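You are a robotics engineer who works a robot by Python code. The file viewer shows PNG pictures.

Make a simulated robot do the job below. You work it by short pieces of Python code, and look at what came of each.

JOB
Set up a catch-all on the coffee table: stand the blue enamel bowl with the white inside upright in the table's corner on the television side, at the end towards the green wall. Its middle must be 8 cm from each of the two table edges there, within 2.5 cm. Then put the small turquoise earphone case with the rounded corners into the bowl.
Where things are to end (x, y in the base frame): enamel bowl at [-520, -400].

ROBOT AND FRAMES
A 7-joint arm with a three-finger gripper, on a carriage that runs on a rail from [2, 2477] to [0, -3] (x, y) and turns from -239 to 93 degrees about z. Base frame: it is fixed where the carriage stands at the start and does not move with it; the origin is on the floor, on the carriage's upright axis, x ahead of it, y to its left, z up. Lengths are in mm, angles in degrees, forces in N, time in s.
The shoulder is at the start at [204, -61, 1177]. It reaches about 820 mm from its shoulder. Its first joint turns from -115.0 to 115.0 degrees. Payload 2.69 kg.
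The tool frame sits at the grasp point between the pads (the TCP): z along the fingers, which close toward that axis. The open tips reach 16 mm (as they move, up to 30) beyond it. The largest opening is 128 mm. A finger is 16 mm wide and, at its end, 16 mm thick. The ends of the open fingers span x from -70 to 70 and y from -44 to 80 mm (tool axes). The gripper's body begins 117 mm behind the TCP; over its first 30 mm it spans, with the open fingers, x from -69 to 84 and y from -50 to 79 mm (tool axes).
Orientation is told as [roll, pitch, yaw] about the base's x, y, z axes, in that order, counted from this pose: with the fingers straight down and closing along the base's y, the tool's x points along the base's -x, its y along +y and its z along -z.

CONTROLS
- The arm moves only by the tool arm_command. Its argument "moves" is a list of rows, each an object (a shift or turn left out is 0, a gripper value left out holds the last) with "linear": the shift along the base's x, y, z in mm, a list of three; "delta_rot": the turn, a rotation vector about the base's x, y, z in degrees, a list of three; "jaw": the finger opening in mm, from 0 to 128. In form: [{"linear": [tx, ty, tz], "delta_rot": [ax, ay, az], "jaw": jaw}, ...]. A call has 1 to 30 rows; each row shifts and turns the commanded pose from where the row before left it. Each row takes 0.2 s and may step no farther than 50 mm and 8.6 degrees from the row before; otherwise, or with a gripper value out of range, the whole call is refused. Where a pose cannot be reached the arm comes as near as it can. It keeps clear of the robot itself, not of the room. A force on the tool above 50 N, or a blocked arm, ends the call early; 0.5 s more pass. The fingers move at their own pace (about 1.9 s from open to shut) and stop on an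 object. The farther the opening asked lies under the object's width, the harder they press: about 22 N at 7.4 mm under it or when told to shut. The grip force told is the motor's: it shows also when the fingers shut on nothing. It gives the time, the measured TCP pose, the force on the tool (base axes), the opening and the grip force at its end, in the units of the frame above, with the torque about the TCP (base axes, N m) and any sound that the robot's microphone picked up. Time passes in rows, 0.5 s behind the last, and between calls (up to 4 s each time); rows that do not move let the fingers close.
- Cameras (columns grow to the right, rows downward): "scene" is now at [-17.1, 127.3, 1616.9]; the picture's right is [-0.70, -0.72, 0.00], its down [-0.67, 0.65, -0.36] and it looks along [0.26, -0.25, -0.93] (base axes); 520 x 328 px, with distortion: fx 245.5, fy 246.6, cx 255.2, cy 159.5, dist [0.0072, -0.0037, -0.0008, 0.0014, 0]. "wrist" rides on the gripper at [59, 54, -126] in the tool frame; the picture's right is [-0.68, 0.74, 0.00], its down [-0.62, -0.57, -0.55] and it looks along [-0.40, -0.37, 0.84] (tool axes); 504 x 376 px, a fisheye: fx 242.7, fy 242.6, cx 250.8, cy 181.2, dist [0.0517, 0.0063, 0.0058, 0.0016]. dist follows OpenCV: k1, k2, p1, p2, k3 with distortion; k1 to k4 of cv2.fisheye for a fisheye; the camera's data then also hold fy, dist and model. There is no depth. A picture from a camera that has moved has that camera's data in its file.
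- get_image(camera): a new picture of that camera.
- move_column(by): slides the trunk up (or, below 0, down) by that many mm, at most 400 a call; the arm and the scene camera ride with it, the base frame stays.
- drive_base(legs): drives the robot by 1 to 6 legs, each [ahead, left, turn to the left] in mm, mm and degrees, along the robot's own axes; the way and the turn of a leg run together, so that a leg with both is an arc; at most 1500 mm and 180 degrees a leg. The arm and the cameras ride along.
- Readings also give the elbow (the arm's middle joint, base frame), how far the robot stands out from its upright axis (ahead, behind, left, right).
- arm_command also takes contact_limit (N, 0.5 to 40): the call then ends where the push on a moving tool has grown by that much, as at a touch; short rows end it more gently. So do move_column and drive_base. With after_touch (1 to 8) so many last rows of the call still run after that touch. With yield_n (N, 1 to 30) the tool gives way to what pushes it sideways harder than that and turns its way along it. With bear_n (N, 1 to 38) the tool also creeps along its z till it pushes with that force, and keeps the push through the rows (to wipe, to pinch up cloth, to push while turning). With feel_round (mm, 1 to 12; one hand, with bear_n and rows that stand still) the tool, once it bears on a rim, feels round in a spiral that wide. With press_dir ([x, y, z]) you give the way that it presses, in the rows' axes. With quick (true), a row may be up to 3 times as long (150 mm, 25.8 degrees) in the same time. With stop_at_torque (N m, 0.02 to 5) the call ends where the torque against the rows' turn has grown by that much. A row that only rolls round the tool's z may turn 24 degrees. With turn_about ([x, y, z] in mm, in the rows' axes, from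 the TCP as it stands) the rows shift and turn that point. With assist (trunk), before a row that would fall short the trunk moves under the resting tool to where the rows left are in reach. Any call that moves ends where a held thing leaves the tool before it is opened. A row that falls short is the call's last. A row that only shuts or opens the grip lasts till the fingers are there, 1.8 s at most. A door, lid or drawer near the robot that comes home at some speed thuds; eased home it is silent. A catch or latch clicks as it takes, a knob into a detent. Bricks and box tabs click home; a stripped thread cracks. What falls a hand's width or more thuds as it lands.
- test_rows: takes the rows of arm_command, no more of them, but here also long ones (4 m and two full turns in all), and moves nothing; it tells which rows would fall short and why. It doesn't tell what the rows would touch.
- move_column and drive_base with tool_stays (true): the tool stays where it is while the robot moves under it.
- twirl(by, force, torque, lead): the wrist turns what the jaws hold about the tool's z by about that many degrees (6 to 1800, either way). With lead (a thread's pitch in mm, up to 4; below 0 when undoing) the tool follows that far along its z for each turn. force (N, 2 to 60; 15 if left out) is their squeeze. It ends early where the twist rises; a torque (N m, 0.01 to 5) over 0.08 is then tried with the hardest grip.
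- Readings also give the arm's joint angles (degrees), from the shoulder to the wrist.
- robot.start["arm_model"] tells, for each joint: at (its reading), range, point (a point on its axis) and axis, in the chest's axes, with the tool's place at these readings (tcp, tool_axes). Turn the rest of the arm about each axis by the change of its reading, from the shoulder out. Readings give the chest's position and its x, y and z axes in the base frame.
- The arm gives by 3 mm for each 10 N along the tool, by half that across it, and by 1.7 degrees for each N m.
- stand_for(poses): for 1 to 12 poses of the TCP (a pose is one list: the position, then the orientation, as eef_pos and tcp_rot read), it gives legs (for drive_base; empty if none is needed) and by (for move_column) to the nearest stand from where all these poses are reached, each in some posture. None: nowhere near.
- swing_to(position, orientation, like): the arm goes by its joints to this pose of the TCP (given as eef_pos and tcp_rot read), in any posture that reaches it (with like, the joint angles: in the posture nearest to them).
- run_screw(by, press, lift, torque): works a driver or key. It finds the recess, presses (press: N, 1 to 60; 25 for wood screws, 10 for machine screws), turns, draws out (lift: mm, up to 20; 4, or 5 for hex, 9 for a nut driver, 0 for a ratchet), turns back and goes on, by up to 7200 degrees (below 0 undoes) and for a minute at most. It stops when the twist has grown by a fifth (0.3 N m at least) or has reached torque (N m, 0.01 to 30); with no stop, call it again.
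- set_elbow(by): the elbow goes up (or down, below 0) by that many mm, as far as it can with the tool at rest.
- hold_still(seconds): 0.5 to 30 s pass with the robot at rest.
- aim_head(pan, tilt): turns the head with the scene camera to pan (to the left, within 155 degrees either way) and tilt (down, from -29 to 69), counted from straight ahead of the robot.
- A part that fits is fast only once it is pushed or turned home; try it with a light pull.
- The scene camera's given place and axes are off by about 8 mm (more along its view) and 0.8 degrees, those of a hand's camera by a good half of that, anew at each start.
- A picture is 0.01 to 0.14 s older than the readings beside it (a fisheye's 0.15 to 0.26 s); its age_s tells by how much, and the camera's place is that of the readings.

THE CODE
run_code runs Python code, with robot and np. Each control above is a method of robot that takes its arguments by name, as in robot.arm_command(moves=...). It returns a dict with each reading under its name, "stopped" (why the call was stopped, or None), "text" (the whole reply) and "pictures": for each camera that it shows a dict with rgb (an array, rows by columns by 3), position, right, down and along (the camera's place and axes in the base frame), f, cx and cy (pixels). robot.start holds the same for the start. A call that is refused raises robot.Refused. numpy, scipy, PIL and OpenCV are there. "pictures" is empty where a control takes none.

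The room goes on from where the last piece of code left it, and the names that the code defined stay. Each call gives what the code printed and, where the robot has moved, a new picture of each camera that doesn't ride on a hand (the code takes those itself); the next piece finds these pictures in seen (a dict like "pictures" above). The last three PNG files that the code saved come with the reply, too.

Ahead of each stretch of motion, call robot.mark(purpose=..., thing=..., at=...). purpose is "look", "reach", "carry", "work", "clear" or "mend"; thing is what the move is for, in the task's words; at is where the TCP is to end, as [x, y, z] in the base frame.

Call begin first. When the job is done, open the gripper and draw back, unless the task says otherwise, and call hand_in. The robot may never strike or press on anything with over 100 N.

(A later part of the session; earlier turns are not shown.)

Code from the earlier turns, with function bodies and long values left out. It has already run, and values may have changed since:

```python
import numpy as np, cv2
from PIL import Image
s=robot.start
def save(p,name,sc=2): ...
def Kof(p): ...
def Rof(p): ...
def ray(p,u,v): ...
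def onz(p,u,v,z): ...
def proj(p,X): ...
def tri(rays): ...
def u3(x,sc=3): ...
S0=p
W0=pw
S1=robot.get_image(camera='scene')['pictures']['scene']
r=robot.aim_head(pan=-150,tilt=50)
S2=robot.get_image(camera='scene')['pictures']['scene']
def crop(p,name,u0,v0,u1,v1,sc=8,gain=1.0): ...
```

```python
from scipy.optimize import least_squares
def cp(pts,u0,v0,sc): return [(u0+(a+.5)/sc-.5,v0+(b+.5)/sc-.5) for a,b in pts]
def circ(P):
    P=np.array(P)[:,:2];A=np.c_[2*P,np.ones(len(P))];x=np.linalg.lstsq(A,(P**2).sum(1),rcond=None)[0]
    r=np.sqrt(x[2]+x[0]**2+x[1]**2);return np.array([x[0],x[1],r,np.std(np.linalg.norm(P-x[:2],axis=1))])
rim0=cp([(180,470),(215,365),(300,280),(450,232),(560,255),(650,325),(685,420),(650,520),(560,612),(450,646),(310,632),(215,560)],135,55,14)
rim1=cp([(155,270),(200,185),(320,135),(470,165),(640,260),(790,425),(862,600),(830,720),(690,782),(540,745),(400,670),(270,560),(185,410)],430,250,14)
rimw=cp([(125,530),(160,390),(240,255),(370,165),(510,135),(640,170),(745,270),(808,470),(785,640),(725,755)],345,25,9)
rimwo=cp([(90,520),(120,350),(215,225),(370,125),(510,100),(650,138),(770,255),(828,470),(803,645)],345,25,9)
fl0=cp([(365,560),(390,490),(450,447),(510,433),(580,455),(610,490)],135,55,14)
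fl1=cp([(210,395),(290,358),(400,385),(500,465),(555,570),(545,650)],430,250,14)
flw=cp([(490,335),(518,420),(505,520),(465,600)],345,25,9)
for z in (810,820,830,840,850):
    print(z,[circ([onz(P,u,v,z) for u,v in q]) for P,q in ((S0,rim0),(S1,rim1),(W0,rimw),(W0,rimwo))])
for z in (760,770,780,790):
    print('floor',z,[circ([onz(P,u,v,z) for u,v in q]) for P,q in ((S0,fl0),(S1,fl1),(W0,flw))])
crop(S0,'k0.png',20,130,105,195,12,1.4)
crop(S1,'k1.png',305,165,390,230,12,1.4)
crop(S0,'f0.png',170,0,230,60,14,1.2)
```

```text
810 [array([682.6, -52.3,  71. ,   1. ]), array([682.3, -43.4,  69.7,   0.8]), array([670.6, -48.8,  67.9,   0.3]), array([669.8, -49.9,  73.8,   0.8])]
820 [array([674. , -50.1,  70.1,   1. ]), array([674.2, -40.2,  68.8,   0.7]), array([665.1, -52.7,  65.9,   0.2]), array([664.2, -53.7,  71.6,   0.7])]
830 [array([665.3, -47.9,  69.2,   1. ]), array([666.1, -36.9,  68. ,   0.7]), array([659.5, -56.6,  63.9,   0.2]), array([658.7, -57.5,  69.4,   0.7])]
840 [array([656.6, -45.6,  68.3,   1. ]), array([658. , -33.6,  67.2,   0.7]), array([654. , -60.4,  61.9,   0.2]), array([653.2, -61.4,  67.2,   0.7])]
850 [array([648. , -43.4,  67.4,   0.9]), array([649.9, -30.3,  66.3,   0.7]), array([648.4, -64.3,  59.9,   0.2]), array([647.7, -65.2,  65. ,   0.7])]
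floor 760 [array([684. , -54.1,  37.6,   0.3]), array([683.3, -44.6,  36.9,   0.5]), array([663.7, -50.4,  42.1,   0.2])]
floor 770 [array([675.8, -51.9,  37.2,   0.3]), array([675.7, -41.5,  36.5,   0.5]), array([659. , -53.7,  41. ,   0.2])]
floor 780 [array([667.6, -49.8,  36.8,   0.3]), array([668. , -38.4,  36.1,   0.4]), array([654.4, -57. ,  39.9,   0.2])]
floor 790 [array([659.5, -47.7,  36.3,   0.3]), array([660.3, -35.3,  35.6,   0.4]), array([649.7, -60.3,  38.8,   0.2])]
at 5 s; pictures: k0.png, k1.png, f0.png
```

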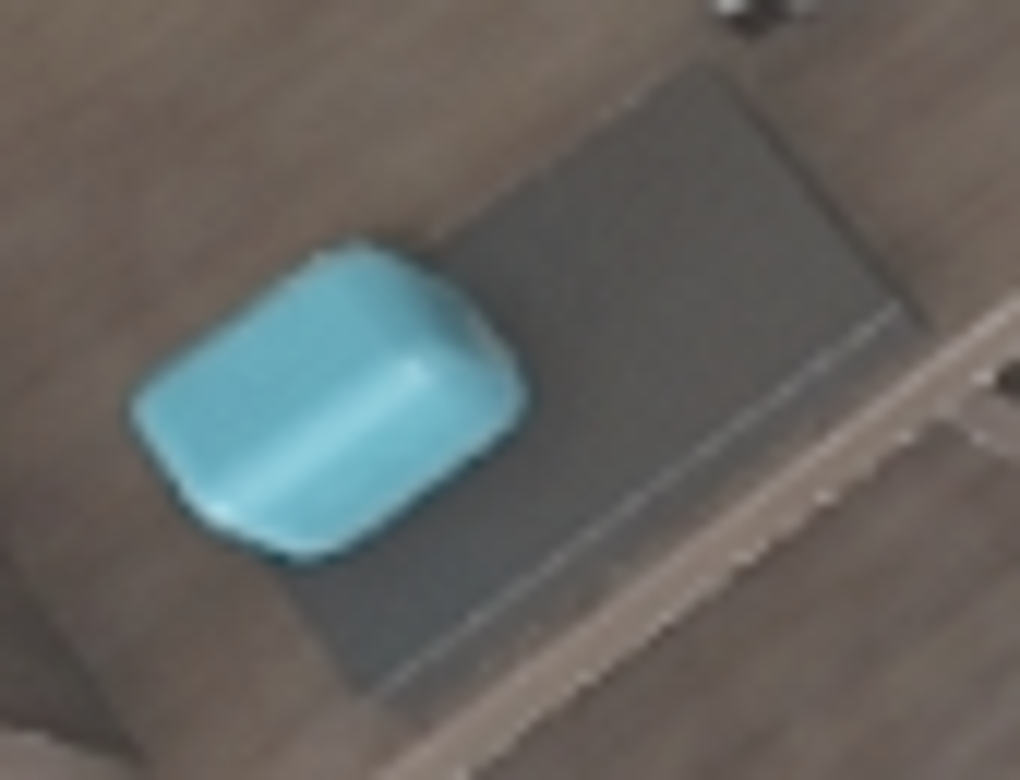

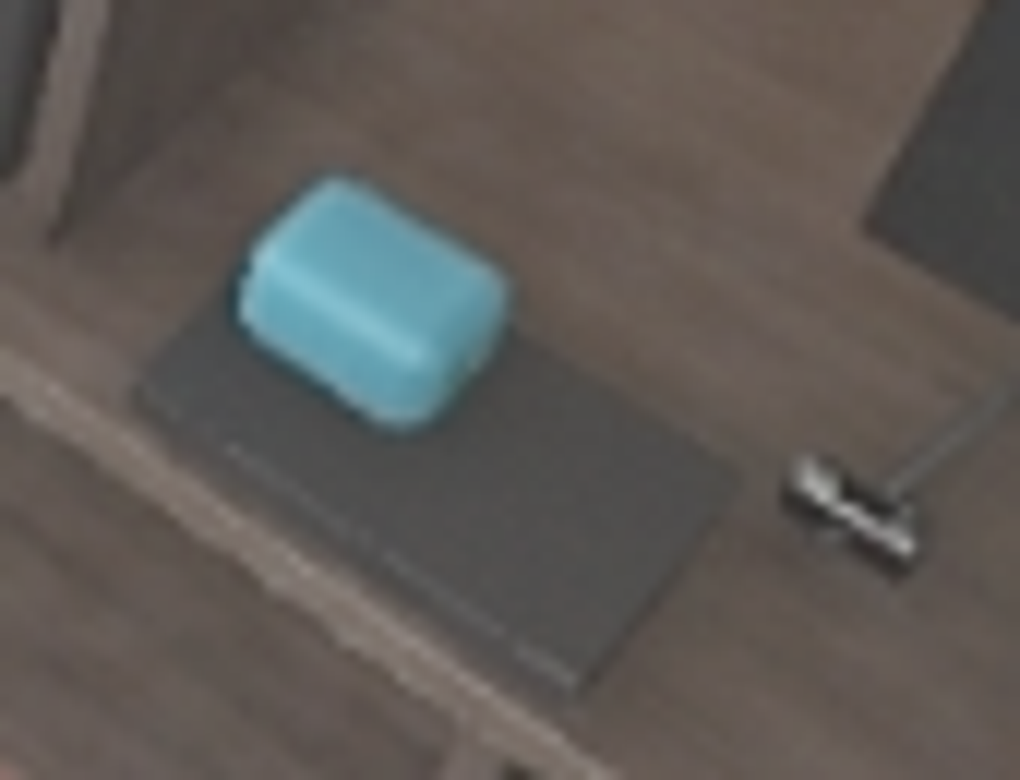

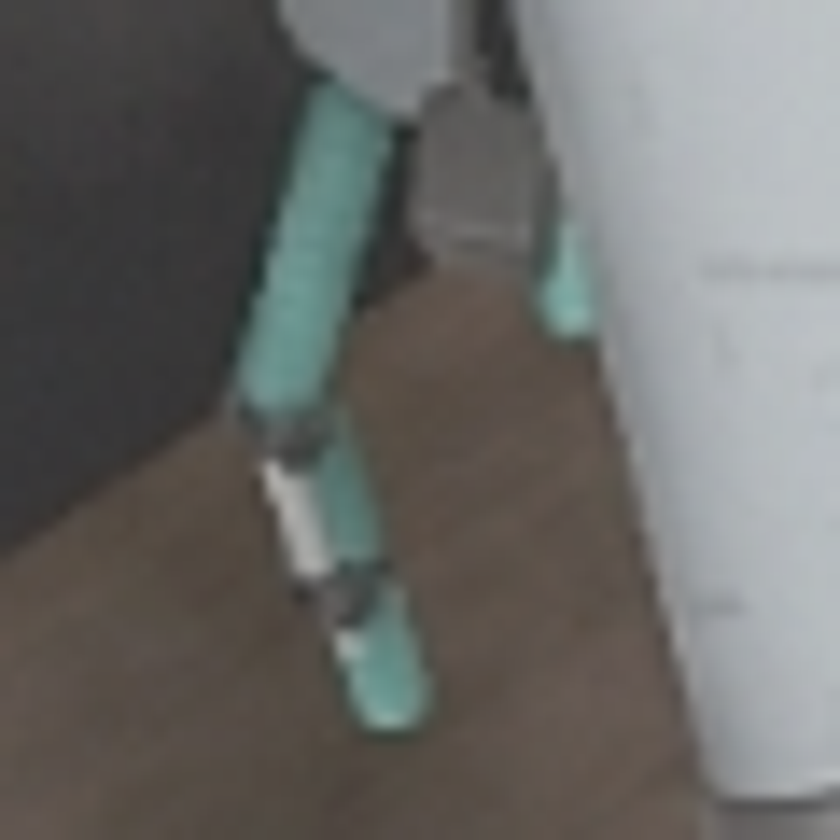

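```python
from scipy.spatial.transform import Rotation as Rot
R0=np.diag([-1.,1,-1])
def Rtool(rpy): return Rot.from_euler('xyz',rpy,degrees=True).as_matrix()@R0
def rpy_of(R): return Rot.from_matrix(R@R0.T).as_euler('xyz',degrees=True)
T=np.array(s['eef_pos']);Rt=Rtool(s['tcp_rot'])
print('cam in tool',Rt.T@(W0['position']-T))
def fin(P,T,Rt,u,v,ang):
    o,d=ray(P,u,v);o=Rt.T@(o-T);d=Rt.T@d
    e=np.array([np.cos(np.radians(ang)),np.sin(np.radians(ang)),0]);n=np.array([-e[1],e[0],0])
    X=o-d*(o@n)/(d@n);return np.array([X@e,X[2]])
print('+y finger', [fin(W0,T,Rt,u3(a),u3(b),90) for a,b in [(1028,283),(1075,315),(1130,345),(1215,420),(1335,470),(1290,1020)]])
print('330 finger', [fin(W0,T,Rt,u3(a),u3(b),-30) for a,b in [(443,413),(400,465),(345,520),(275,610),(185,690),(250,1060)]])
tips=[T+Rt@np.array([72*np.cos(a),72*np.sin(a),8]) for a in np.radians([90,-30,210])]
print((proj(W0,tips)+.5)*3-.5, (proj(S0,tips)-[170,0]+.5)*14-.5)
# bowl silhouette: lowest outline rays in (r,z)
for P,pts,c in ((S0,cp([(560,662),(600,635),(500,692)],135,55,14),(669.6,-49)),(S1,cp([(235,605),(300,668),(180,530)],430,250,14),(670,-38.5))):
    for u,v in pts:
        print([round(np.linalg.norm(onz(P,u,v,z)[:2]-c),1) for z in (825,815,805,795,785,775,765)])
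print('speaker base',[onz(S0,u3(a),u3(b),0) for a,b in [(1012,350),(942,245),(1155,292)]],'sofa',[onz(S0,u3(a),u3(b),0) for a,b in [(1400,398),(1200,248)]])
print('TV', onz(S0,u3(162),u3(349),822), onz(S1,u3(1133),u3(553),822))
# easel top
a=cp([(517,577),(637,640),(645,835)],170,130,8);b=cp([(625,635),(535,772),(178,670)],370,220,8)
for x,y in zip(a,b): print(tri([ray(S2,*x),ray(S0,*y)]))
```

```text
cam in tool [  57.9   55.1 -127.4]
+y finger [array([74.9, 10.2]), array([ 75.1, -13.1]), array([ 76.5, -31.6]), array([ 75.4, -56.9]), array([ 79.7, -74.5]), array([  50.3, -115.3])]
330 finger [array([70.8, 16.2]), array([70.3, -8.8]), array([ 71.7, -30. ]), array([ 71.4, -54.9]), array([ 75.2, -73.5]), array([  46.9, -112.7])]
[[1020.   294.8]
 [ 424.1  427. ]
 [ 805.6  732.4]] [[403.2 728. ]
 [938.1 624.5]
 [586.5 337.9]]
[np.float64(85.8), np.float64(78.0), np.float64(70.1), np.float64(62.2), np.float64(54.4), np.float64(46.5), np.float64(38.7)]
[np.float64(84.5), np.float64(76.7), np.float64(69.0), np.float64(61.4), np.float64(53.8), np.float64(46.4), np.float64(39.1)]
[np.float64(88.1), np.float64(80.4), np.float64(72.8), np.float64(65.2), np.float64(57.7), np.float64(50.3), np.float64(43.1)]
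[np.float64(85.1), np.float64(77.4), np.float64(69.7), np.float64(62.0), np.float64(54.3), np.float64(46.6), np.float64(38.8)]
[np.float64(84.8), np.float64(77.3), np.float64(69.8), np.float64(62.3), np.float64(54.9), np.float64(47.7), np.float64(40.6)]
[np.float64(83.9), np.float64(76.3), np.float64(68.7), np.float64(61.2), np.float64(53.8), np.float64(46.4), np.float64(39.3)]
speaker base [array([ 254.5, -996.8,    0. ]), array([  589.7, -1114.2,     0. ]), array([  105.9, -1397.2,     0. ])] sofa [array([ -489.9, -1568.5,     0. ]), array([  104.1, -1598. ,     0. ])]
TV [851.7 332.  822. ] [852.8 337.5 822. ]
(array([-614.8, -274.6,  586. ]), [np.float64(2.695334587236208), np.float64(2.6953345872362307)])
(array([-610.7, -190.4,  594.2]), [np.float64(6.671582494554114), np.float64(6.671582494553935)])
(array([-644.2, -204.9,  222.9]), [np.float64(0.18847877059440912), np.float64(0.18847877059434964)])
at 5 s; pictures: none, as the robot has not moved
```

```python
from scipy.spatial.transform import Slerp
from scipy.interpolate import CubicSpline, PchipInterpolator
last=r
def pose(r=None):
    r=r or last; return np.array(r['eef_pos'],float),Rtool(r['tcp_rot'])
def Rz(a): return Rot.from_euler('z',a,degrees=True).as_matrix()
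def Rgr(dirdeg,tilt):
    # hand on the side 'dirdeg' of the bowl, tool +y toward the bowl's middle, leaning outward by tilt
    e=np.array([np.cos(np.radians(dirdeg)),np.sin(np.radians(dirdeg)),0]);t=np.radians(tilt)
    z=-e*np.sin(t)-np.array([0,0,1])*np.cos(t); y=-e*np.cos(t)+np.array([0,0,1])*np.sin(t)
    return np.c_[np.cross(y,z),y,z]
def bez(P,t):
    P=[np.array(q,float) for q in P]
    while len(P)>1: P=[(1-t)*a+t*b for a,b in zip(P[:-1],P[1:])]
    return P[0]
def plan(ctrl,R1=None,jaw=None,vmax=35,wmax=7.5,nmin=3,start=None,rspan=(0,1),jspan=(0,1)):
    p0,Ra=start or pose(); R1=Ra if R1 is None else R1
    ts=np.linspace(0,1,200);C=np.array([bez([p0]+list(ctrl),t) for t in ts])
    L=np.r_[0,np.cumsum(np.linalg.norm(np.diff(C,axis=0),axis=1))]+ts*1e-6
    rv=Rot.from_matrix(R1@Ra.T).as_rotvec(degrees=True)
    for n in range(nmin,31):
        k=(np.arange(n)+.5)/n; v=np.minimum(1,np.minimum(k,1-k)/0.22); S=np.r_[0,np.cumsum(v)]/v.sum()
        P=np.array([np.interp(S*L[-1],L,C[:,i]) for i in range(3)]).T
        Sr=np.clip((S-rspan[0])/(rspan[1]-rspan[0]),0,1)
        if np.linalg.norm(np.diff(P,axis=0),axis=1).max()<=vmax and np.diff(Sr).max()*np.linalg.norm(rv)<=wmax: break
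    rows=[]
    for i in range(n):
        row={'linear':[float(x) for x in P[i+1]-P[i]],'delta_rot':[float(x) for x in rv*(Sr[i+1]-Sr[i])]}
        if jaw is not None and S[i]>=jspan[0]: row['jaw']=float(jaw)
        rows.append(row)
    return rows
def go(rows,**k):
    global last
    last=robot.arm_command(moves=rows,**k); print(last['text']); return last
def pic(c): return robot.get_image(camera=c)['pictures'][c]
Rg=Rgr(180,18); G=np.array([665-68.5,-52,816.]); pre=G-80*Rg[:,2]
rows=plan([pre-60*Rg[:,2],pre],Rg,jaw=60)
print(len(rows),pre,rpy_of(Rg))
t=robot.test_rows(moves=rows+[{'linear':list(80*Rg[:,2])}]);print(t['text'])
```

```text
16 [571.8 -52.  892.1] [ 18.   0. -90.]
every row is in reach
at 5 s; pictures: scene
```

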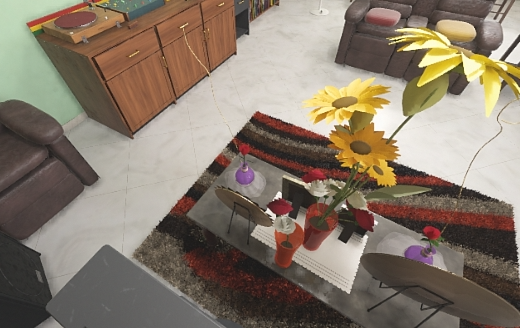

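```python
robot.mark(purpose='reach',thing='blue enamel bowl',at=list(G))
robot.aim_head(pan=-15,tilt=52)
go(rows)
W1=pic('wrist');S3=pic('scene');T1=pose();save(W1,'w1.png',3);save(S3,'s3.png',3)
```

```text
time: 11.3
eef_pos: [572.1, -51.3, 891.7]
tcp_rot: [18.1, -0.1, -90.1]
wrist_force: [0.0, 0.5, -0.1]
ft_torque: [-0.02, 0.01, 0.01]
opening: 59.6
gripper_force: 0.0
joint angles: [-34.4, 59.8, 45.6, 118.4, 91.2, 8.8, -29.9]
elbow: [398.0, -10.6, 1370.4]
joints allow a turn about the tool's z of: [260.0, -210.0]
trunk travel left (down, up): [-814.0, 176.0]
robot x, y, heading: [3.1, 0.2, -0.1]
stands out: [625.0, 218.0, 2687.0, 218.0]
chest position: [0.0, 0.5, 1195.8]
chest axes: [[1.0, 0.0, 0.0003], [0.0, 1.0, -0.0003], [-0.0003, 0.0003, 1.0]]
head pan, tilt: [-15.1, 52.1]
at 11 s; pictures: scene, w1.png, s3.png
```

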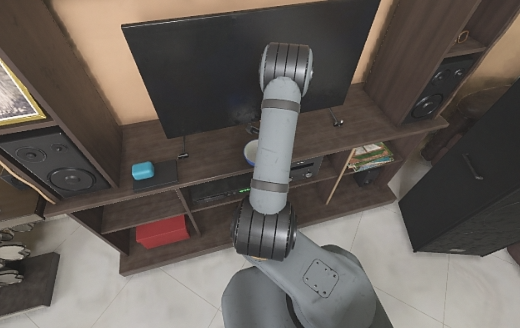

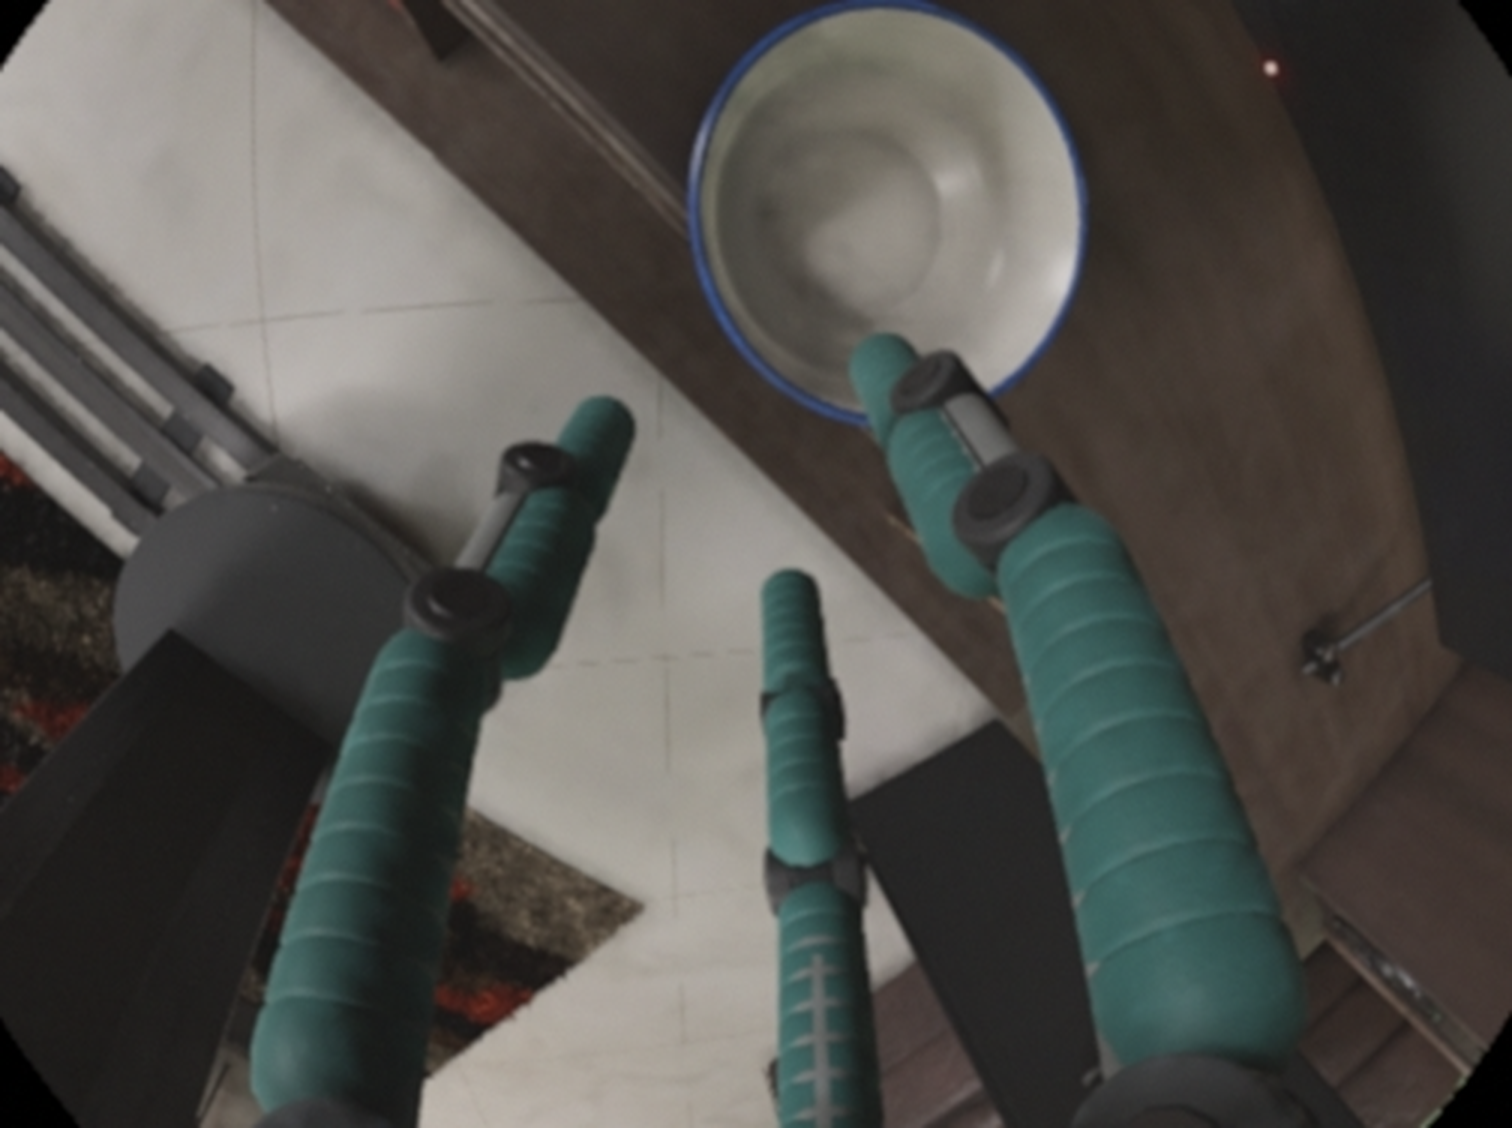

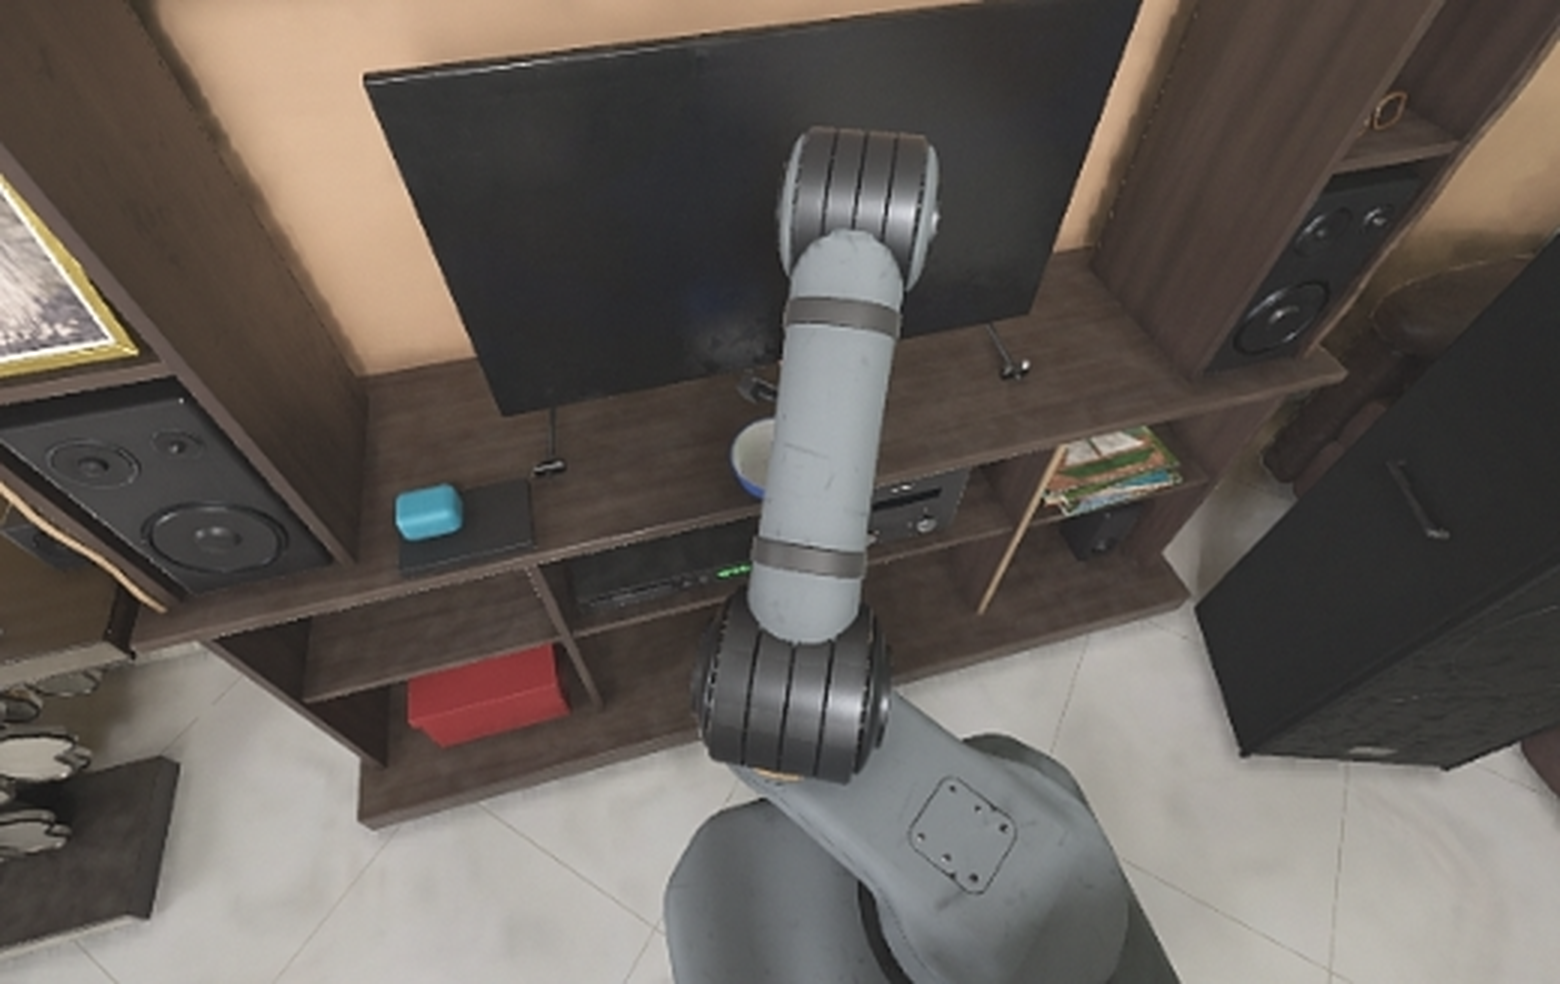

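```python
def p3(pts): return [(u3(a),u3(b)) for a,b in pts]
def blue_rim(P,c,rmin,rmax,thr=14):
    a=P['rgb'].astype(np.float32); b=a[...,2]-0.5*(a[...,0]+a[...,1]); out=[]
    rs=np.arange(rmin,rmax,.25)
    for th in np.radians(np.arange(0,360,6)):
        x=(c[0]+rs*np.cos(th)).astype(np.float32);y=(c[1]+rs*np.sin(th)).astype(np.float32)
        v=cv2.remap(b,x[None],y[None],cv2.INTER_LINEAR)[0];i=v.argmax()
        if v[i]>thr and 2<y[i]<373:
            w=np.clip(v-v[i]*.5,0,None)*(abs(rs-rs[i])<4);out.append(((x*w).sum()/w.sum(),(y*w).sum()/w.sum()))
    return out
rimW1=blue_rim(W1,(u3(888),u3(210)),55,80); rimW0=blue_rim(W0,(u3(1188),u3(235)),32,48)
print(len(rimW1),len(rimW0))
for z in (815,820,825,830,835): print(z,circ([onz(W1,u,v,z) for u,v in rimW1]),circ([onz(W0,u,v,z) for u,v in rimW0]))
V=dict(S0=S0,S1=S1,S2=S2,S3=S3,W0=W0,W1=W1)
tracks=[
 (dict(S0=(451,158),S1=(1496,762),W0=(1239,538),W1=(1271,68)),None),
 (dict(S0=(521,400),S1=(1204,876),W0=(1068,160)),None),
 (dict(S0=(162,349),S1=(1133,553),S3=(504,415)),None),
 (dict(S0=(255,381),S1=(1128,622),S3=(550,467)),None),
 (dict(S1=(1311,233),S3=(364,74)),None),
 (dict(W0=(712,733),W1=(1320,657),S3=(1015,369)),None),
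 (dict(W0=(733,847),W1=(1441,645),S3=(1031,314)),None),
 (dict(S0=(1012,352),W0=(323,357),S3=(1244,755)),0),
 (dict(S0=(942,245),W1=(997,719),S3=(1196,608)),None),
 (dict(S0=(1155,292),S2=(122,762),S3=(1447,769)),0),
 (dict(S0=(1402,398),S2=(298,536)),None),
 (dict(S0=(1352,481),S2=(381,567)),0),
 (dict(S2=(399,768),W0=(190,152),W1=(646,908)),None),
 (dict(S0=(1113,480),W0=(203,186),S3=(1331,970),W1=(675,897)),0),
]
def corr(P,x):
    Q=dict(P);R=Rof(P);Q['position']=np.array(P['position'])+R@x[3:6];R=R@Rot.from_rotvec(x[:3],degrees=True).as_matrix()
    Q['right'],Q['down'],Q['along']=R.T;return Q
def BA(tracks,rims,verbose=True):
    X0=[tri([ray(V[k],u3(a),u3(b)) for k,(a,b) in t.items()])[0] if z is None else onz(V[list(t)[0]],*p3([list(t.values())[0]])[0],z) for t,z in tracks]
    def res(x,det=False):
        C={k:corr(P,x[:6] if k[0]=='S' else x[6:12]) for k,P in V.items()}
        out=[x[:3]/.6,x[3:6]/np.array([5,5,8]),x[6:9]/.35,x[9:12]/np.array([3,3,4])]
        for i,(t,z) in enumerate(tracks):
            X=x[16+3*i:19+3*i];e=[proj(C[k],X)[0]-[u3(a),u3(b)] for k,(a,b) in t.items()]
            out+= [q/.5 for q in e]
            if z is not None: out.append([(X[2]-z)/4])
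            if det: print(X,dict(zip(t,np.round(np.linalg.norm(e,axis=1),1).tolist())))
        for k,q,dr,sg in rims:
            e=np.array([np.linalg.norm(onz(C[k],u,v,x[14])[:2]-x[12:14])-x[15]-dr for u,v in q]);out.append(e/sg)
            if det: print(k,e.mean(),e.std())
        return np.concatenate(out)
    sol=least_squares(res,np.r_[np.zeros(12),665,-52,825,68,np.ravel(X0)],loss='soft_l1',f_scale=2,x_scale='jac')
    if verbose: res(sol.x,True)
    return sol.x
rims=[('W0',rimW0[::2],0,1.2),('W1',rimW1[::2],0,1),('S0',rim0,-1.5,2.5),('S1',rim1,-1.5,2.5)]
x=BA(tracks,rims);print(np.round(x[:16],2).tolist())
cS,cW=x[:6],x[6:12]
Wc=corr(W1,cW)
print([fin(Wc,*T1,u3(a),u3(b),g) for a,b,g in [(884,366,90),(603,427,-30)]],[fin(corr(W0,cW),T,Rt,u3(a),u3(b),g) for a,b,g in [(1028,283,90),(443,413,-30)]])
```

```text
52 38
815 [671.2 -45.4  67.2   0.9] [666.9 -51.2  69.1   0.3]
820 [669.2 -44.2  65.7   0.9] [664.1 -53.1  68.    0.3]
825 [667.2 -42.9  64.1   0.9] [661.3 -55.1  67.    0.3]
830 [665.2 -41.6  62.5   0.9] [658.6 -57.   65.9   0.3]
835 [663.2 -40.4  61.    0.9] [655.8 -58.9  64.9   0.3]
[ 846.8 -101.3  811.3] {'S0': 0.6, 'S1': 0.4, 'W0': 0.3, 'W1': 0.1}
[698.5  24.  458.7] {'S0': 0.5, 'S1': 0.2, 'W0': 0.2}
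[839.6 331.3 817.8] {'S0': 0.1, 'S1': 0.2, 'S3': 0.2}
[793.9 287.2 738. ] {'S0': 0.3, 'S1': 0.2, 'S3': 0.4}
[ 880.6  338.5 1283.9] {'S1': 0.3, 'S3': 0.3}
[ 773.8 -489.5  760.9] {'W0': 0.9, 'W1': 1.1, 'S3': 0.4}
[ 849.1 -538.3  809. ] {'W0': 0.4, 'W1': 0.2, 'S3': 0.6}
[ 226.7 -972.9    2.3] {'S0': 0.6, 'W0': 0.6, 'S3': 0.4}
[  558.7 -1082.5    13.3] {'S0': 0.3, 'W1': 0.1, 'S3': 0.2}
[   87.9 -1374.7     0.1] {'S0': 0.3, 'S2': 0.2, 'S3': 0.1}
[ -481.3 -1450.5    94.4] {'S0': 0.1, 'S2': 0.1}
[ -540.  -1271.4    -0.3] {'S0': 0.5, 'S2': 0.7}
[-202.9 -847.8   -6.7] {'S2': 0.7, 'W0': 0.5, 'W1': 0.3}
[-147.1 -880.    -3.8] {'S0': 0.3, 'W0': 0.5, 'S3': 0.7, 'W1': 0.8}
W0 0.5815790891068007 0.39675263061916644
W1 -0.272763945222177 0.1750449842991662
S0 0.26070231953746276 0.9727573419773042
S1 -0.34629781183290204 0.677777647014406
[-0.54, 0.3, 0.25, -5.71, 2.09, 6.53, 0.37, 0.34, -0.04, -4.35, 3.22, 1.48, 673.1, -47.4, 802.03, 71.37]
[array([35.7, 30.8]), array([39.4, 23.5])] [array([70.9, 11.3]), array([70.9,  9.3])]
at 11 s; pictures: none, as the robot has not moved
```

```python
def tip_edge(P,c,a0,a1,rmax=20):
    a=P['rgb'].astype(np.float32); g=a[...,1]-a[...,0]; out=[]
    rs=np.arange(3,rmax,.2)
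    for th in np.radians(np.linspace(a0,a1,9)):
        x=(c[0]+rs*np.cos(th)).astype(np.float32);y=(c[1]+rs*np.sin(th)).astype(np.float32)
        v=cv2.remap(g,x[None],y[None],cv2.INTER_LINEAR)[0]
        d=np.convolve(np.gradient(v),np.ones(9)/9,'same');i=d.argmin();out.append((x[i],y[i]))
    return out
tipobs=[('W0',(T,Rt),128,90,(1030,285),-140),('W0',(T,Rt),128,-30,(443,413),-50),('W0',(T,Rt),128,210,(816,722),-95),
        ('W1',T1,60,90,(884,368),-115),('W1',T1,60,-30,(603,427),-62),('W1',T1,60,210,(790,597),-93)]
TE=[tip_edge(V[k],(u3(c[0]),u3(c[1])),a-80,a+80) for k,_,_,_,c,a in tipobs]
for cw in (np.zeros(6),cW):
  for (k,(Tp,Rp),op,ang,c,a),E in zip(tipobs,TE):
    P=corr(V[k],cw);D=np.array([ray(P,*e)[1] for e in E]);n=np.linalg.lstsq(D,np.ones(len(D)),rcond=None)[0]
    al=np.arccos(1/np.linalg.norm(n));n/=np.linalg.norm(n);o=Rp.T@(P['position']-Tp);d=Rp.T@n
    e=np.array([np.cos(np.radians(ang)),np.sin(np.radians(ang)),0])*(op/2+8)
    X,er=tri([(o,d),(e,np.array([0,0,1.]))]);print(k,ang,'z',round(X[2],1),'miss',round(2*er[0],1),'rad',round(np.linalg.norm(X-o)*np.sin(al),1))
  print()
for cw,cs in ((np.zeros(6),np.zeros(6)),(cW,cS)):
  for z in (740,750,760,770):
    print(z,'edge W1',[onz(corr(W1,cw),u3(a),u3(b),z)[:2] for a,b in [(490,0),(685,205)]],'W0',[onz(corr(W0,cw),u3(a),u3(b),z)[:2] for a,b in [(760,452),(1325,10)]],'S0',[onz(corr(S0,cs),u3(a),u3(b),z)[:2] for a,b in [(300,476),(650,214)]])
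flw1=p3([(860,128),(900,143),(928,175),(940,215),(932,260),(905,298),(870,315)])
for z in (740,750,760,770): print(z,[circ([onz(corr(P,c),u,v,z) for u,v in q]) for P,c,q in ((S0,cS,fl0),(S1,cS,fl1),(W0,cW,flw),(W1,cW,flw1))])
```

```text
W0 90 z 7.4 miss 2.5 rad 7.7
W0 -30 z 15.5 miss 0.7 rad 7.5
W0 210 z 11.0 miss 3.0 rad 8.1
W1 90 z 30.8 miss 1.5 rad 7.5
W1 -30 z 29.9 miss 0.1 rad 7.6
W1 210 z 29.8 miss 0.4 rad 6.2

W0 90 z 11.4 miss 1.4 rad 8.0
W0 -30 z 8.6 miss 0.7 rad 7.2
W0 210 z 9.4 miss 0.4 rad 8.0
W1 90 z 29.4 miss 2.6 rad 7.4
W1 -30 z 22.1 miss 1.8 rad 7.2
W1 210 z 27.1 miss 3.0 rad 6.0

740 edge W1 [array([638.8, 110.6]), array([634.4,   0.7])] W0 [array([ 632.8, -308.9]), array([632.5, 133.4])] S0 [array([646.6, 316. ]), array([ 650.1, -278. ])]
750 edge W1 [array([637. , 107.1]), array([632.7,   1. ])] W0 [array([ 629.1, -305.7]), array([628.9, 125.7])] S0 [array([639.1, 313.8]), array([ 642.5, -273.4])]
760 edge W1 [array([635.1, 103.5]), array([631. ,   1.3])] W0 [array([ 625.5, -302.5]), array([625.2, 118. ])] S0 [array([631.5, 311.7]), array([ 634.9, -268.8])]
770 edge W1 [array([633.2, 100. ]), array([629.3,   1.6])] W0 [array([ 621.8, -299.3]), array([621.6, 110.3])] S0 [array([623.9, 309.5]), array([ 627.3, -264.2])]
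740 edge W1 [array([635.1, 111. ]), array([631.1,   1.4])] W0 [array([ 631.9, -310.5]), array([631.3, 133.6])] S0 [array([635.2, 317. ]), array([ 633.3, -267.8])]
750 edge W1 [array([633.1, 107.5]), array([629.3,   1.7])] W0 [array([ 628.3, -307.4]), array([627.7, 125.8])] S0 [array([627.7, 314.9]), array([ 625.9, -263.2])]
760 edge W1 [array([631.2, 103.9]), array([627.5,   2. ])] W0 [array([ 624.7, -304.3]), array([624., 118.])] S0 [array([620.3, 312.7]), array([ 618.5, -258.6])]
770 edge W1 [array([629.3, 100.4]), array([625.7,   2.2])] W0 [array([ 621. , -301.2]), array([620.4, 110.2])] S0 [array([612.9, 310.6]), array([ 611.1, -254. ])]
740 [array([684.1, -52. ,  38. ,   0.3]), array([682.7, -53. ,  37.4,   0.5]), array([672.1, -44.6,  44.2,   0.2]), array([677.8, -49.6,  39.2,   0.3])]
750 [array([676. , -49.8,  37.5,   0.3]), array([675.1, -49.8,  37. ,   0.5]), array([667.4, -48.1,  43.1,   0.2]), array([674.4, -47.6,  37.9,   0.3])]
760 [array([668. , -47.7,  37.1,   0.3]), array([667.5, -46.5,  36.6,   0.5]), array([662.8, -51.5,  42. ,   0.2]), array([671. , -45.6,  36.5,   0.3])]
770 [array([660. , -45.6,  36.6,   0.3]), array([660. , -43.3,  36.2,   0.5]), array([658.2, -54.9,  40.9,   0.2]), array([667.5, -43.5,  35.1,   0.3])]
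at 11 s; pictures: none, as the robot has not moved
```

```python
G=np.array([602,-47.5,797.])
robot.mark(purpose='reach',thing='blue enamel bowl',at=list(G))
rows=plan([G-50*Rg[:,2],G],Rg,jaw=44,vmax=22)+[{'jaw':0}]
go(rows)
W2=pic('wrist');T2=pose();save(W2,'w2.png',3)
```

```text
time: 13.8
eef_pos: [602.8, -49.3, 798.5]
tcp_rot: [17.8, 0.0, -90.1]
wrist_force: [0.4, -0.5, 0.3]
ft_torque: [0.03, -0.02, 0.01]
opening: 7.5
gripper_force: 22.2
joint angles: [-41.1, 65.2, 66.4, 98.2, 94.4, 8.4, -31.7]
elbow: [431.1, -9.2, 1281.4]
joints allow a turn about the tool's z of: [260.0, -210.0]
trunk travel left (down, up): [-814.0, 176.0]
robot x, y, heading: [3.1, 0.2, -0.1]
stands out: [634.0, 219.0, 2687.0, 219.0]
chest position: [0.3, 0.2, 1195.8]
chest axes: [[1.0, 0.0, 0.0], [0.0, 1.0, 0.0], [0.0, 0.0, 1.0]]
head pan, tilt: [-15.1, 52.1]
at 14 s; pictures: scene, w2.png
```

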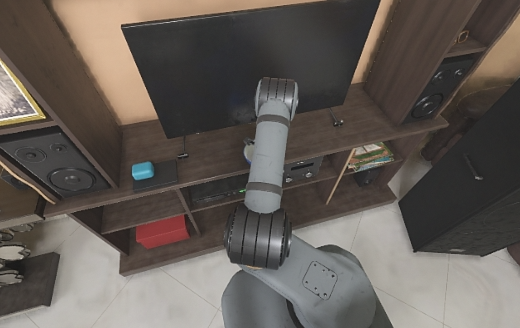

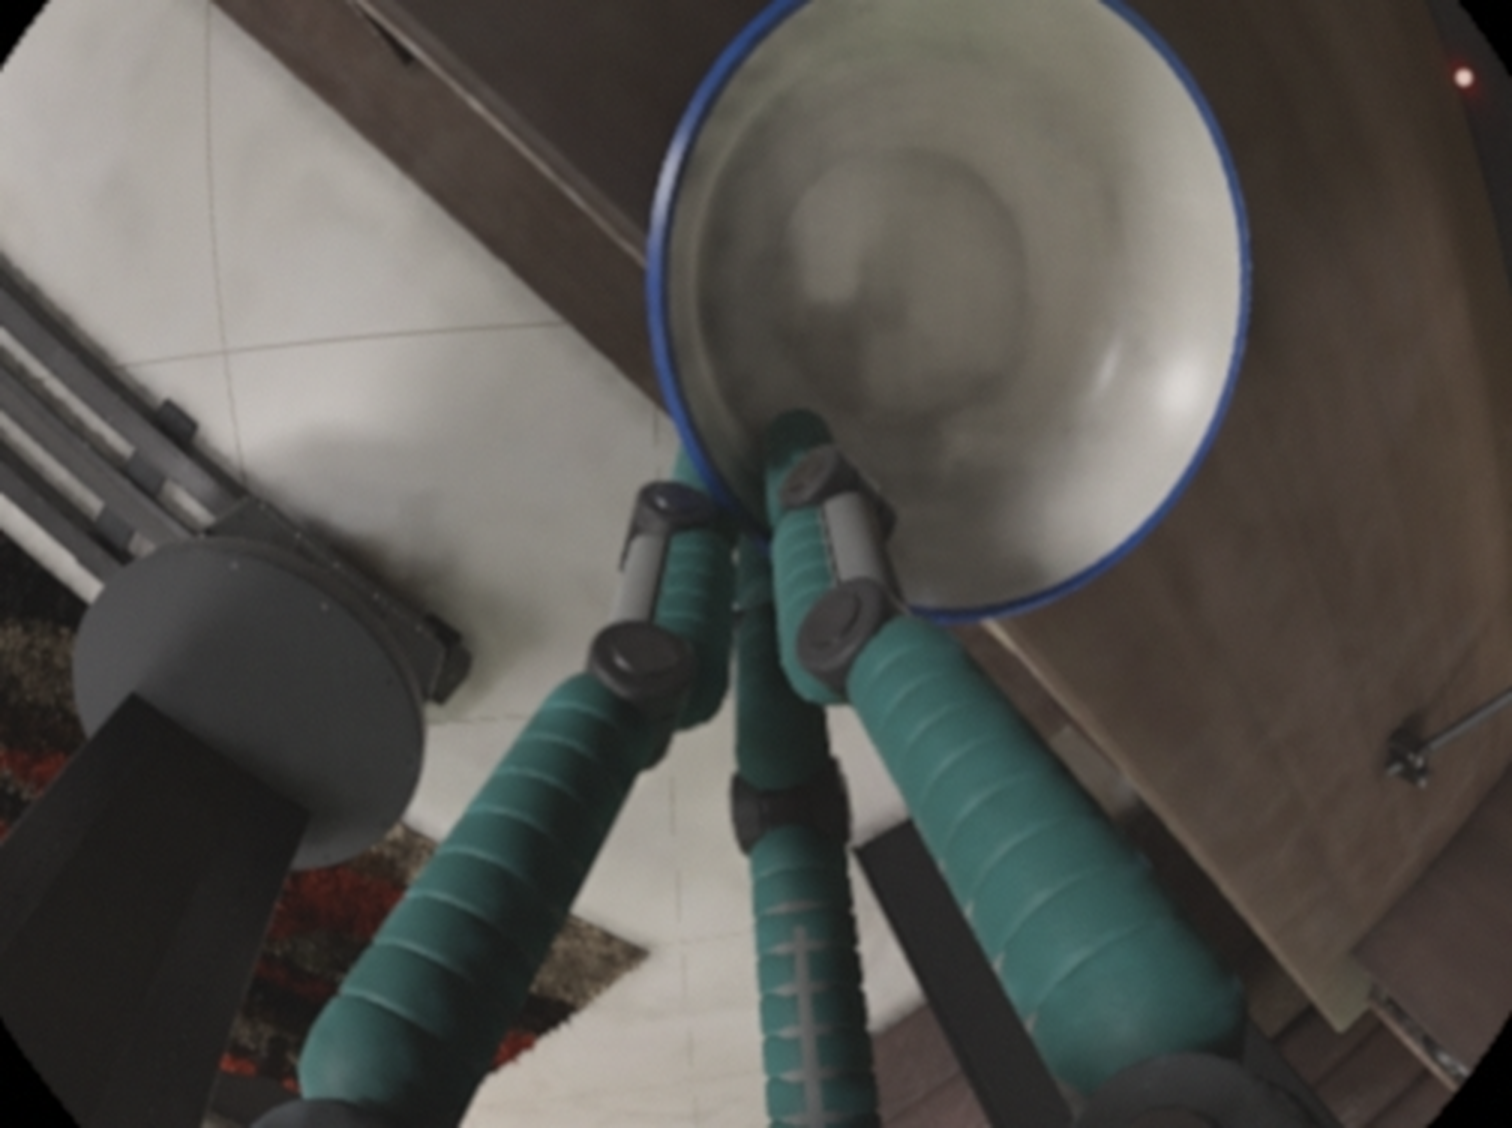

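```python
def rim_track(P,c,n,R,w=14,thr=12):
    a=P['rgb'].astype(np.float32); b=a[...,2]-np.maximum(a[...,0],a[...,1]); out=[]
    e1=np.cross(n,[0,1,0.]);e1/=np.linalg.norm(e1);e2=np.cross(n,e1);c2=proj(P,c)[0]
    for th in np.radians(np.arange(0,360,5)):
        q=proj(P,c+R*(np.cos(th)*e1+np.sin(th)*e2))[0];d=(q-c2)/np.linalg.norm(q-c2);rs=np.arange(-w,w,.25)
        x=(q[0]+rs*d[0]).astype(np.float32);y=(q[1]+rs*d[1]).astype(np.float32)
        v=cv2.remap(b,x[None],y[None],cv2.INTER_LINEAR)[0];i=v.argmax()
        if v[i]>thr and 3<y[i]<372 and 6<i<len(rs)-6:
            ww=np.clip(v-v[i]*.5,0,None)*(abs(rs-rs[i])<5);out.append(((x*ww).sum()/ww.sum(),(y*ww).sum()/ww.sum()))
    return out
def rim_fit(P,c0,R=71.2,w=25):
    x=np.r_[c0,0,0]
    for ww in (w,8):
        n=np.array([x[3],x[4],1.]);n/=np.linalg.norm(n)
        E=rim_track(P,x[:3],n,R,ww);D=np.array([ray(P,*e)[1] for e in E]);o=np.array(P['position'])
        def f(x):
            n=np.array([x[3],x[4],1.]);X=o+D*(((x[:3]-o)@n)/(D@n))[:,None];return np.linalg.norm(X-x[:3],axis=1)-R
        so=least_squares(f,x,loss='soft_l1',f_scale=.5,x_scale=[1,1,1,.01,.01]);x=so.x
    print('rim',x[:3],'lean x,y deg',np.degrees(np.arctan(x[3:])),'n',len(E),'rms',round(so.fun.std(),2));return x,E
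rim_fit(corr(W1,cW),[673,-47,803]);rim_fit(corr(W2,cW),[673,-47,803])
robot.mark(purpose='carry',thing='blue enamel bowl',at=[-450,-400,545])
p0,_=pose()
go(plan([p0+[0,0,55],p0+[-15,-25,85]],vmax=22))
W3=pic('wrist');T3=pose();save(W3,'w3.png',3)
b3,_=rim_fit(corr(W3,cW),T3[0]+[71,0,5]);print(b3[:3]-T3[0])
```

```text
rim [673.3 -47.5 801.3] lean x,y deg [-0.5  0.1] n 57 rms 0.09
rim [672.1 -46.5 802.7] lean x,y deg [-0.3  0.1] n 52 rms 0.19
time: 15.4
eef_pos: [586.8, -71.2, 881.4]
tcp_rot: [17.6, 0.1, -90.2]
wrist_force: [0.4, -0.4, -1.1]
ft_torque: [-0.02, 0.07, 0.04]
opening: 7.5
gripper_force: 21.8
joint angles: [-26.9, 52.3, 48.0, 116.0, 86.9, 8.7, -25.5]
elbow: [414.8, -32.0, 1362.0]
joints allow a turn about the tool's z of: [260.0, -210.0]
trunk travel left (down, up): [-814.0, 176.0]
robot x, y, heading: [3.1, 0.2, -0.1]
stands out: [618.0, 219.0, 2687.0, 219.0]
chest position: [0.6, 0.1, 1195.8]
chest axes: [[1.0, 0.0, -0.0002], [0.0, 1.0, 0.0002], [0.0002, -0.0002, 1.0]]
head pan, tilt: [-15.1, 52.1]
rim [654.2 -71.9 886.6] lean x,y deg [ 1.1 -0. ] n 50 rms 0.13
[67.4 -0.7  5.2]
at 15 s; pictures: scene, w3.png
```

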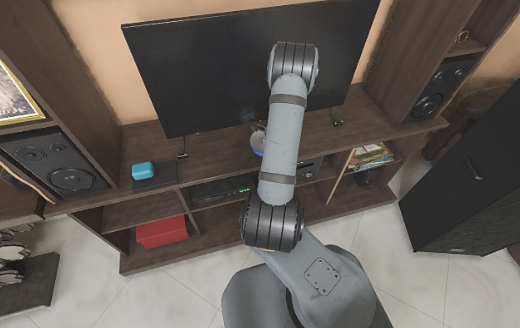

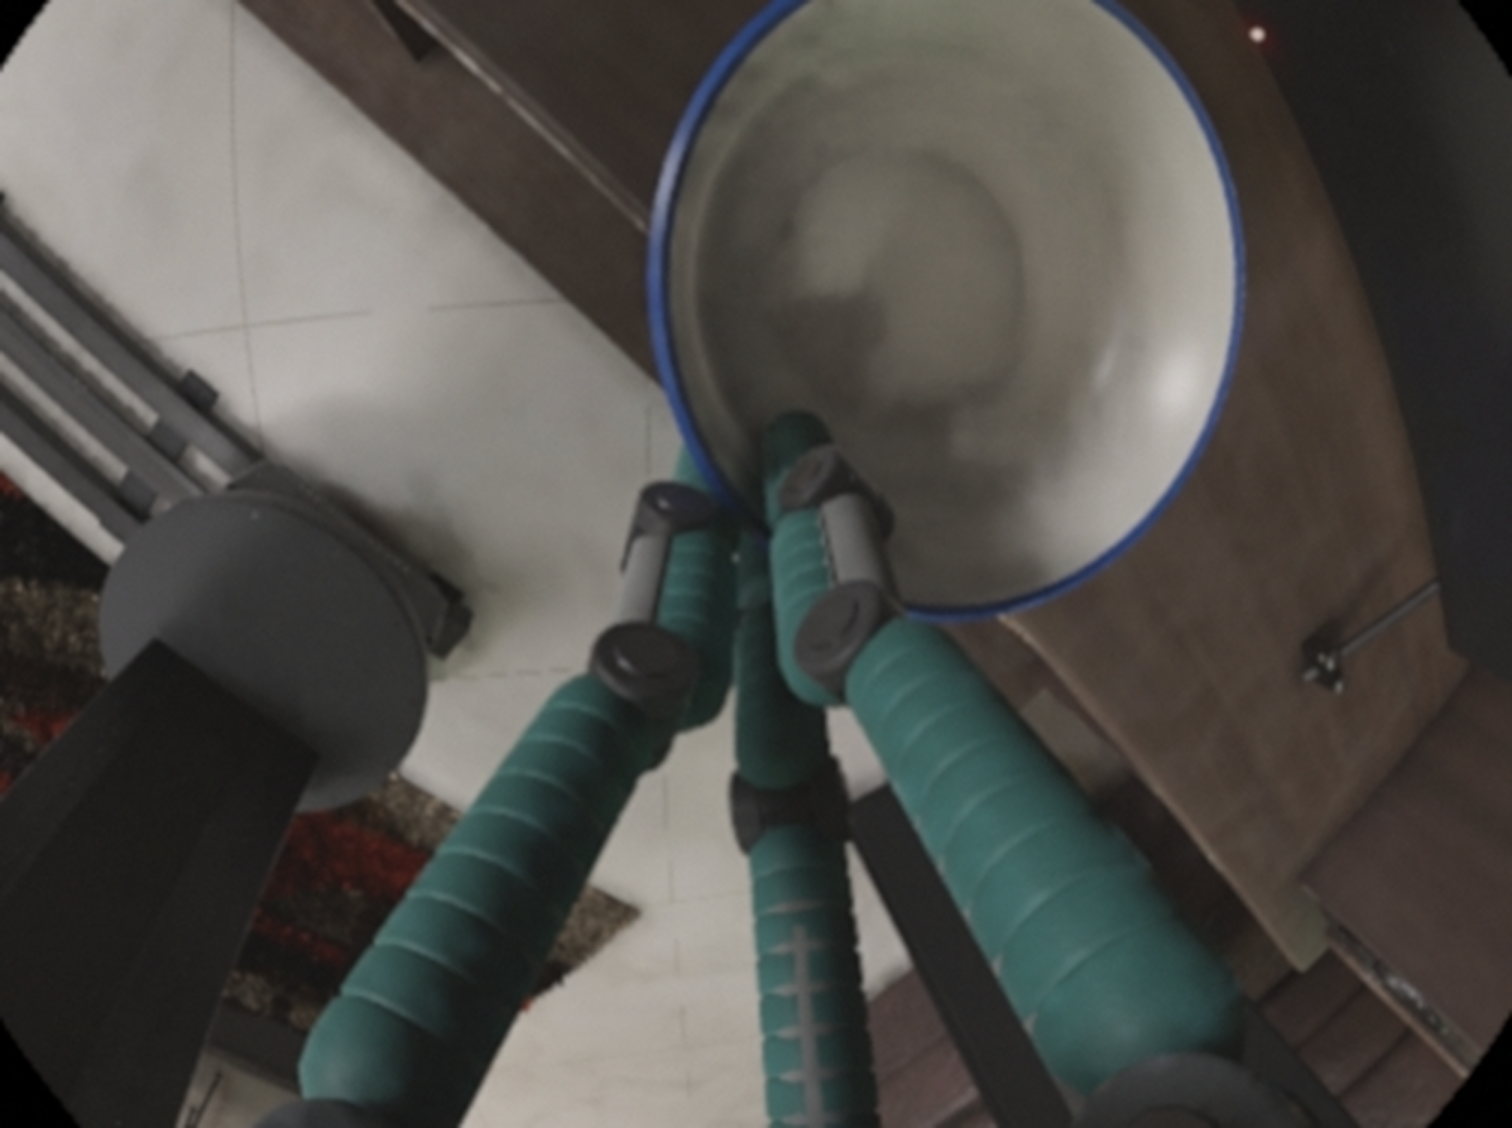

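```python
bt=T3[1].T@(b3[:3]-T3[0]); print('bowl in tool',bt)
S2c=corr(S2,cS);S0c=corr(S0,cS);S3c=corr(S3,cS)
for z in (420,440,460,480,500):
    print(z,'corner',onz(S2c,*cp([(130,682)],170,130,8)[0],z),'far',onz(S2c,*cp([(555,190)],170,130,8)[0],z),'edge',onz(S2c,*cp([(900,1175)],170,130,8)[0],z),onz(S2c,u3(1075),u3(982),z), 'S0 edge',onz(S0c,u3(1290),u3(700),z),onz(S0c,u3(1558),u3(945),z))
a=cp([(517,577),(637,640),(645,835),(360,490),(600,315)],170,130,8);b=cp([(625,635),(535,772),(178,670),(720,437),(1035,830)],370,220,8)
for x_,y_ in zip(a,b): print(tri([ray(S2c,*x_),ray(S0c,*y_)]))
for z in (900,1000,1100,1200,1300): print(z,onz(S2c,u3(550),u3(85),z),onz(S2c,u3(627),u3(222),z))
print(robot.stand_for(poses=[[-452,-400,520]+list(rpy_of(Rgr(0,18))),[-520,-400,500,0,0,150]])['text'])
```

```text
bowl in tool [-0.4 65.9 15.4]
420 corner [-480.4 -509.   420. ] far [-994.9 -492.6  420. ] edge [-459.7   77.2  420. ] [-440.5  430.5  420. ] S0 edge [-520.7 -510.8  420. ] [-958.5 -489.4  420. ]
440 corner [-474.7 -498.6  440. ] far [-980.6 -482.5  440. ] edge [-454.3   77.9  440. ] [-435.4  425.4  440. ] S0 edge [-512.2 -500.   440. ] [-942.6 -478.9  440. ]
460 corner [-468.9 -488.3  460. ] far [-966.4 -472.4  460. ] edge [-448.9   78.6  460. ] [-430.4  420.3  460. ] S0 edge [-503.6 -489.2  460. ] [-926.7 -468.5  460. ]
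480 corner [-463.2 -477.9  480. ] far [-952.2 -462.3  480. ] edge [-443.5   79.3  480. ] [-425.3  415.2  480. ] S0 edge [-495.1 -478.4  480. ] [-910.8 -458.1  480. ]
500 corner [-457.5 -467.5  500. ] far [-938.  -452.2  500. ] edge [-438.1   80.   500. ] [-420.2  410.1  500. ] S0 edge [-486.6 -467.6  500. ] [-894.9 -447.7  500. ]
(array([-549.3, -219.2,  706.1]), [np.float64(0.9705273405692939), np.float64(0.9705273405694714)])
(array([-547.9, -147. ,  708.4]), [np.float64(2.255419491716214), np.float64(2.2554194917161676)])
(array([-557.2, -146.4,  431.1]), [np.float64(3.5431705750656985), np.float64(3.5431705750656084)])
(array([-590.2, -360.3,  620.1]), [np.float64(5.852991565368759), np.float64(5.852991565368657)])
(array([-851.4, -361.4,  502.4]), [np.float64(1.9660226236914191), np.float64(1.966022623691565)])
900 [-1425.2 -1189.4   900. ] [-1054.6  -695.8   900. ]
1000 [-1249.1 -1011.   1000. ] [-928.9 -584.6 1000. ]
1100 [-1072.9  -832.6  1100. ] [-803.3 -473.4 1100. ]
1200 [-896.8 -654.2 1200. ] [-677.6 -362.3 1200. ]
1300 [-720.6 -475.8 1300. ] [-551.9 -251.1 1300. ]
legs: None
by: None
at 15 s; pictures: scene
```

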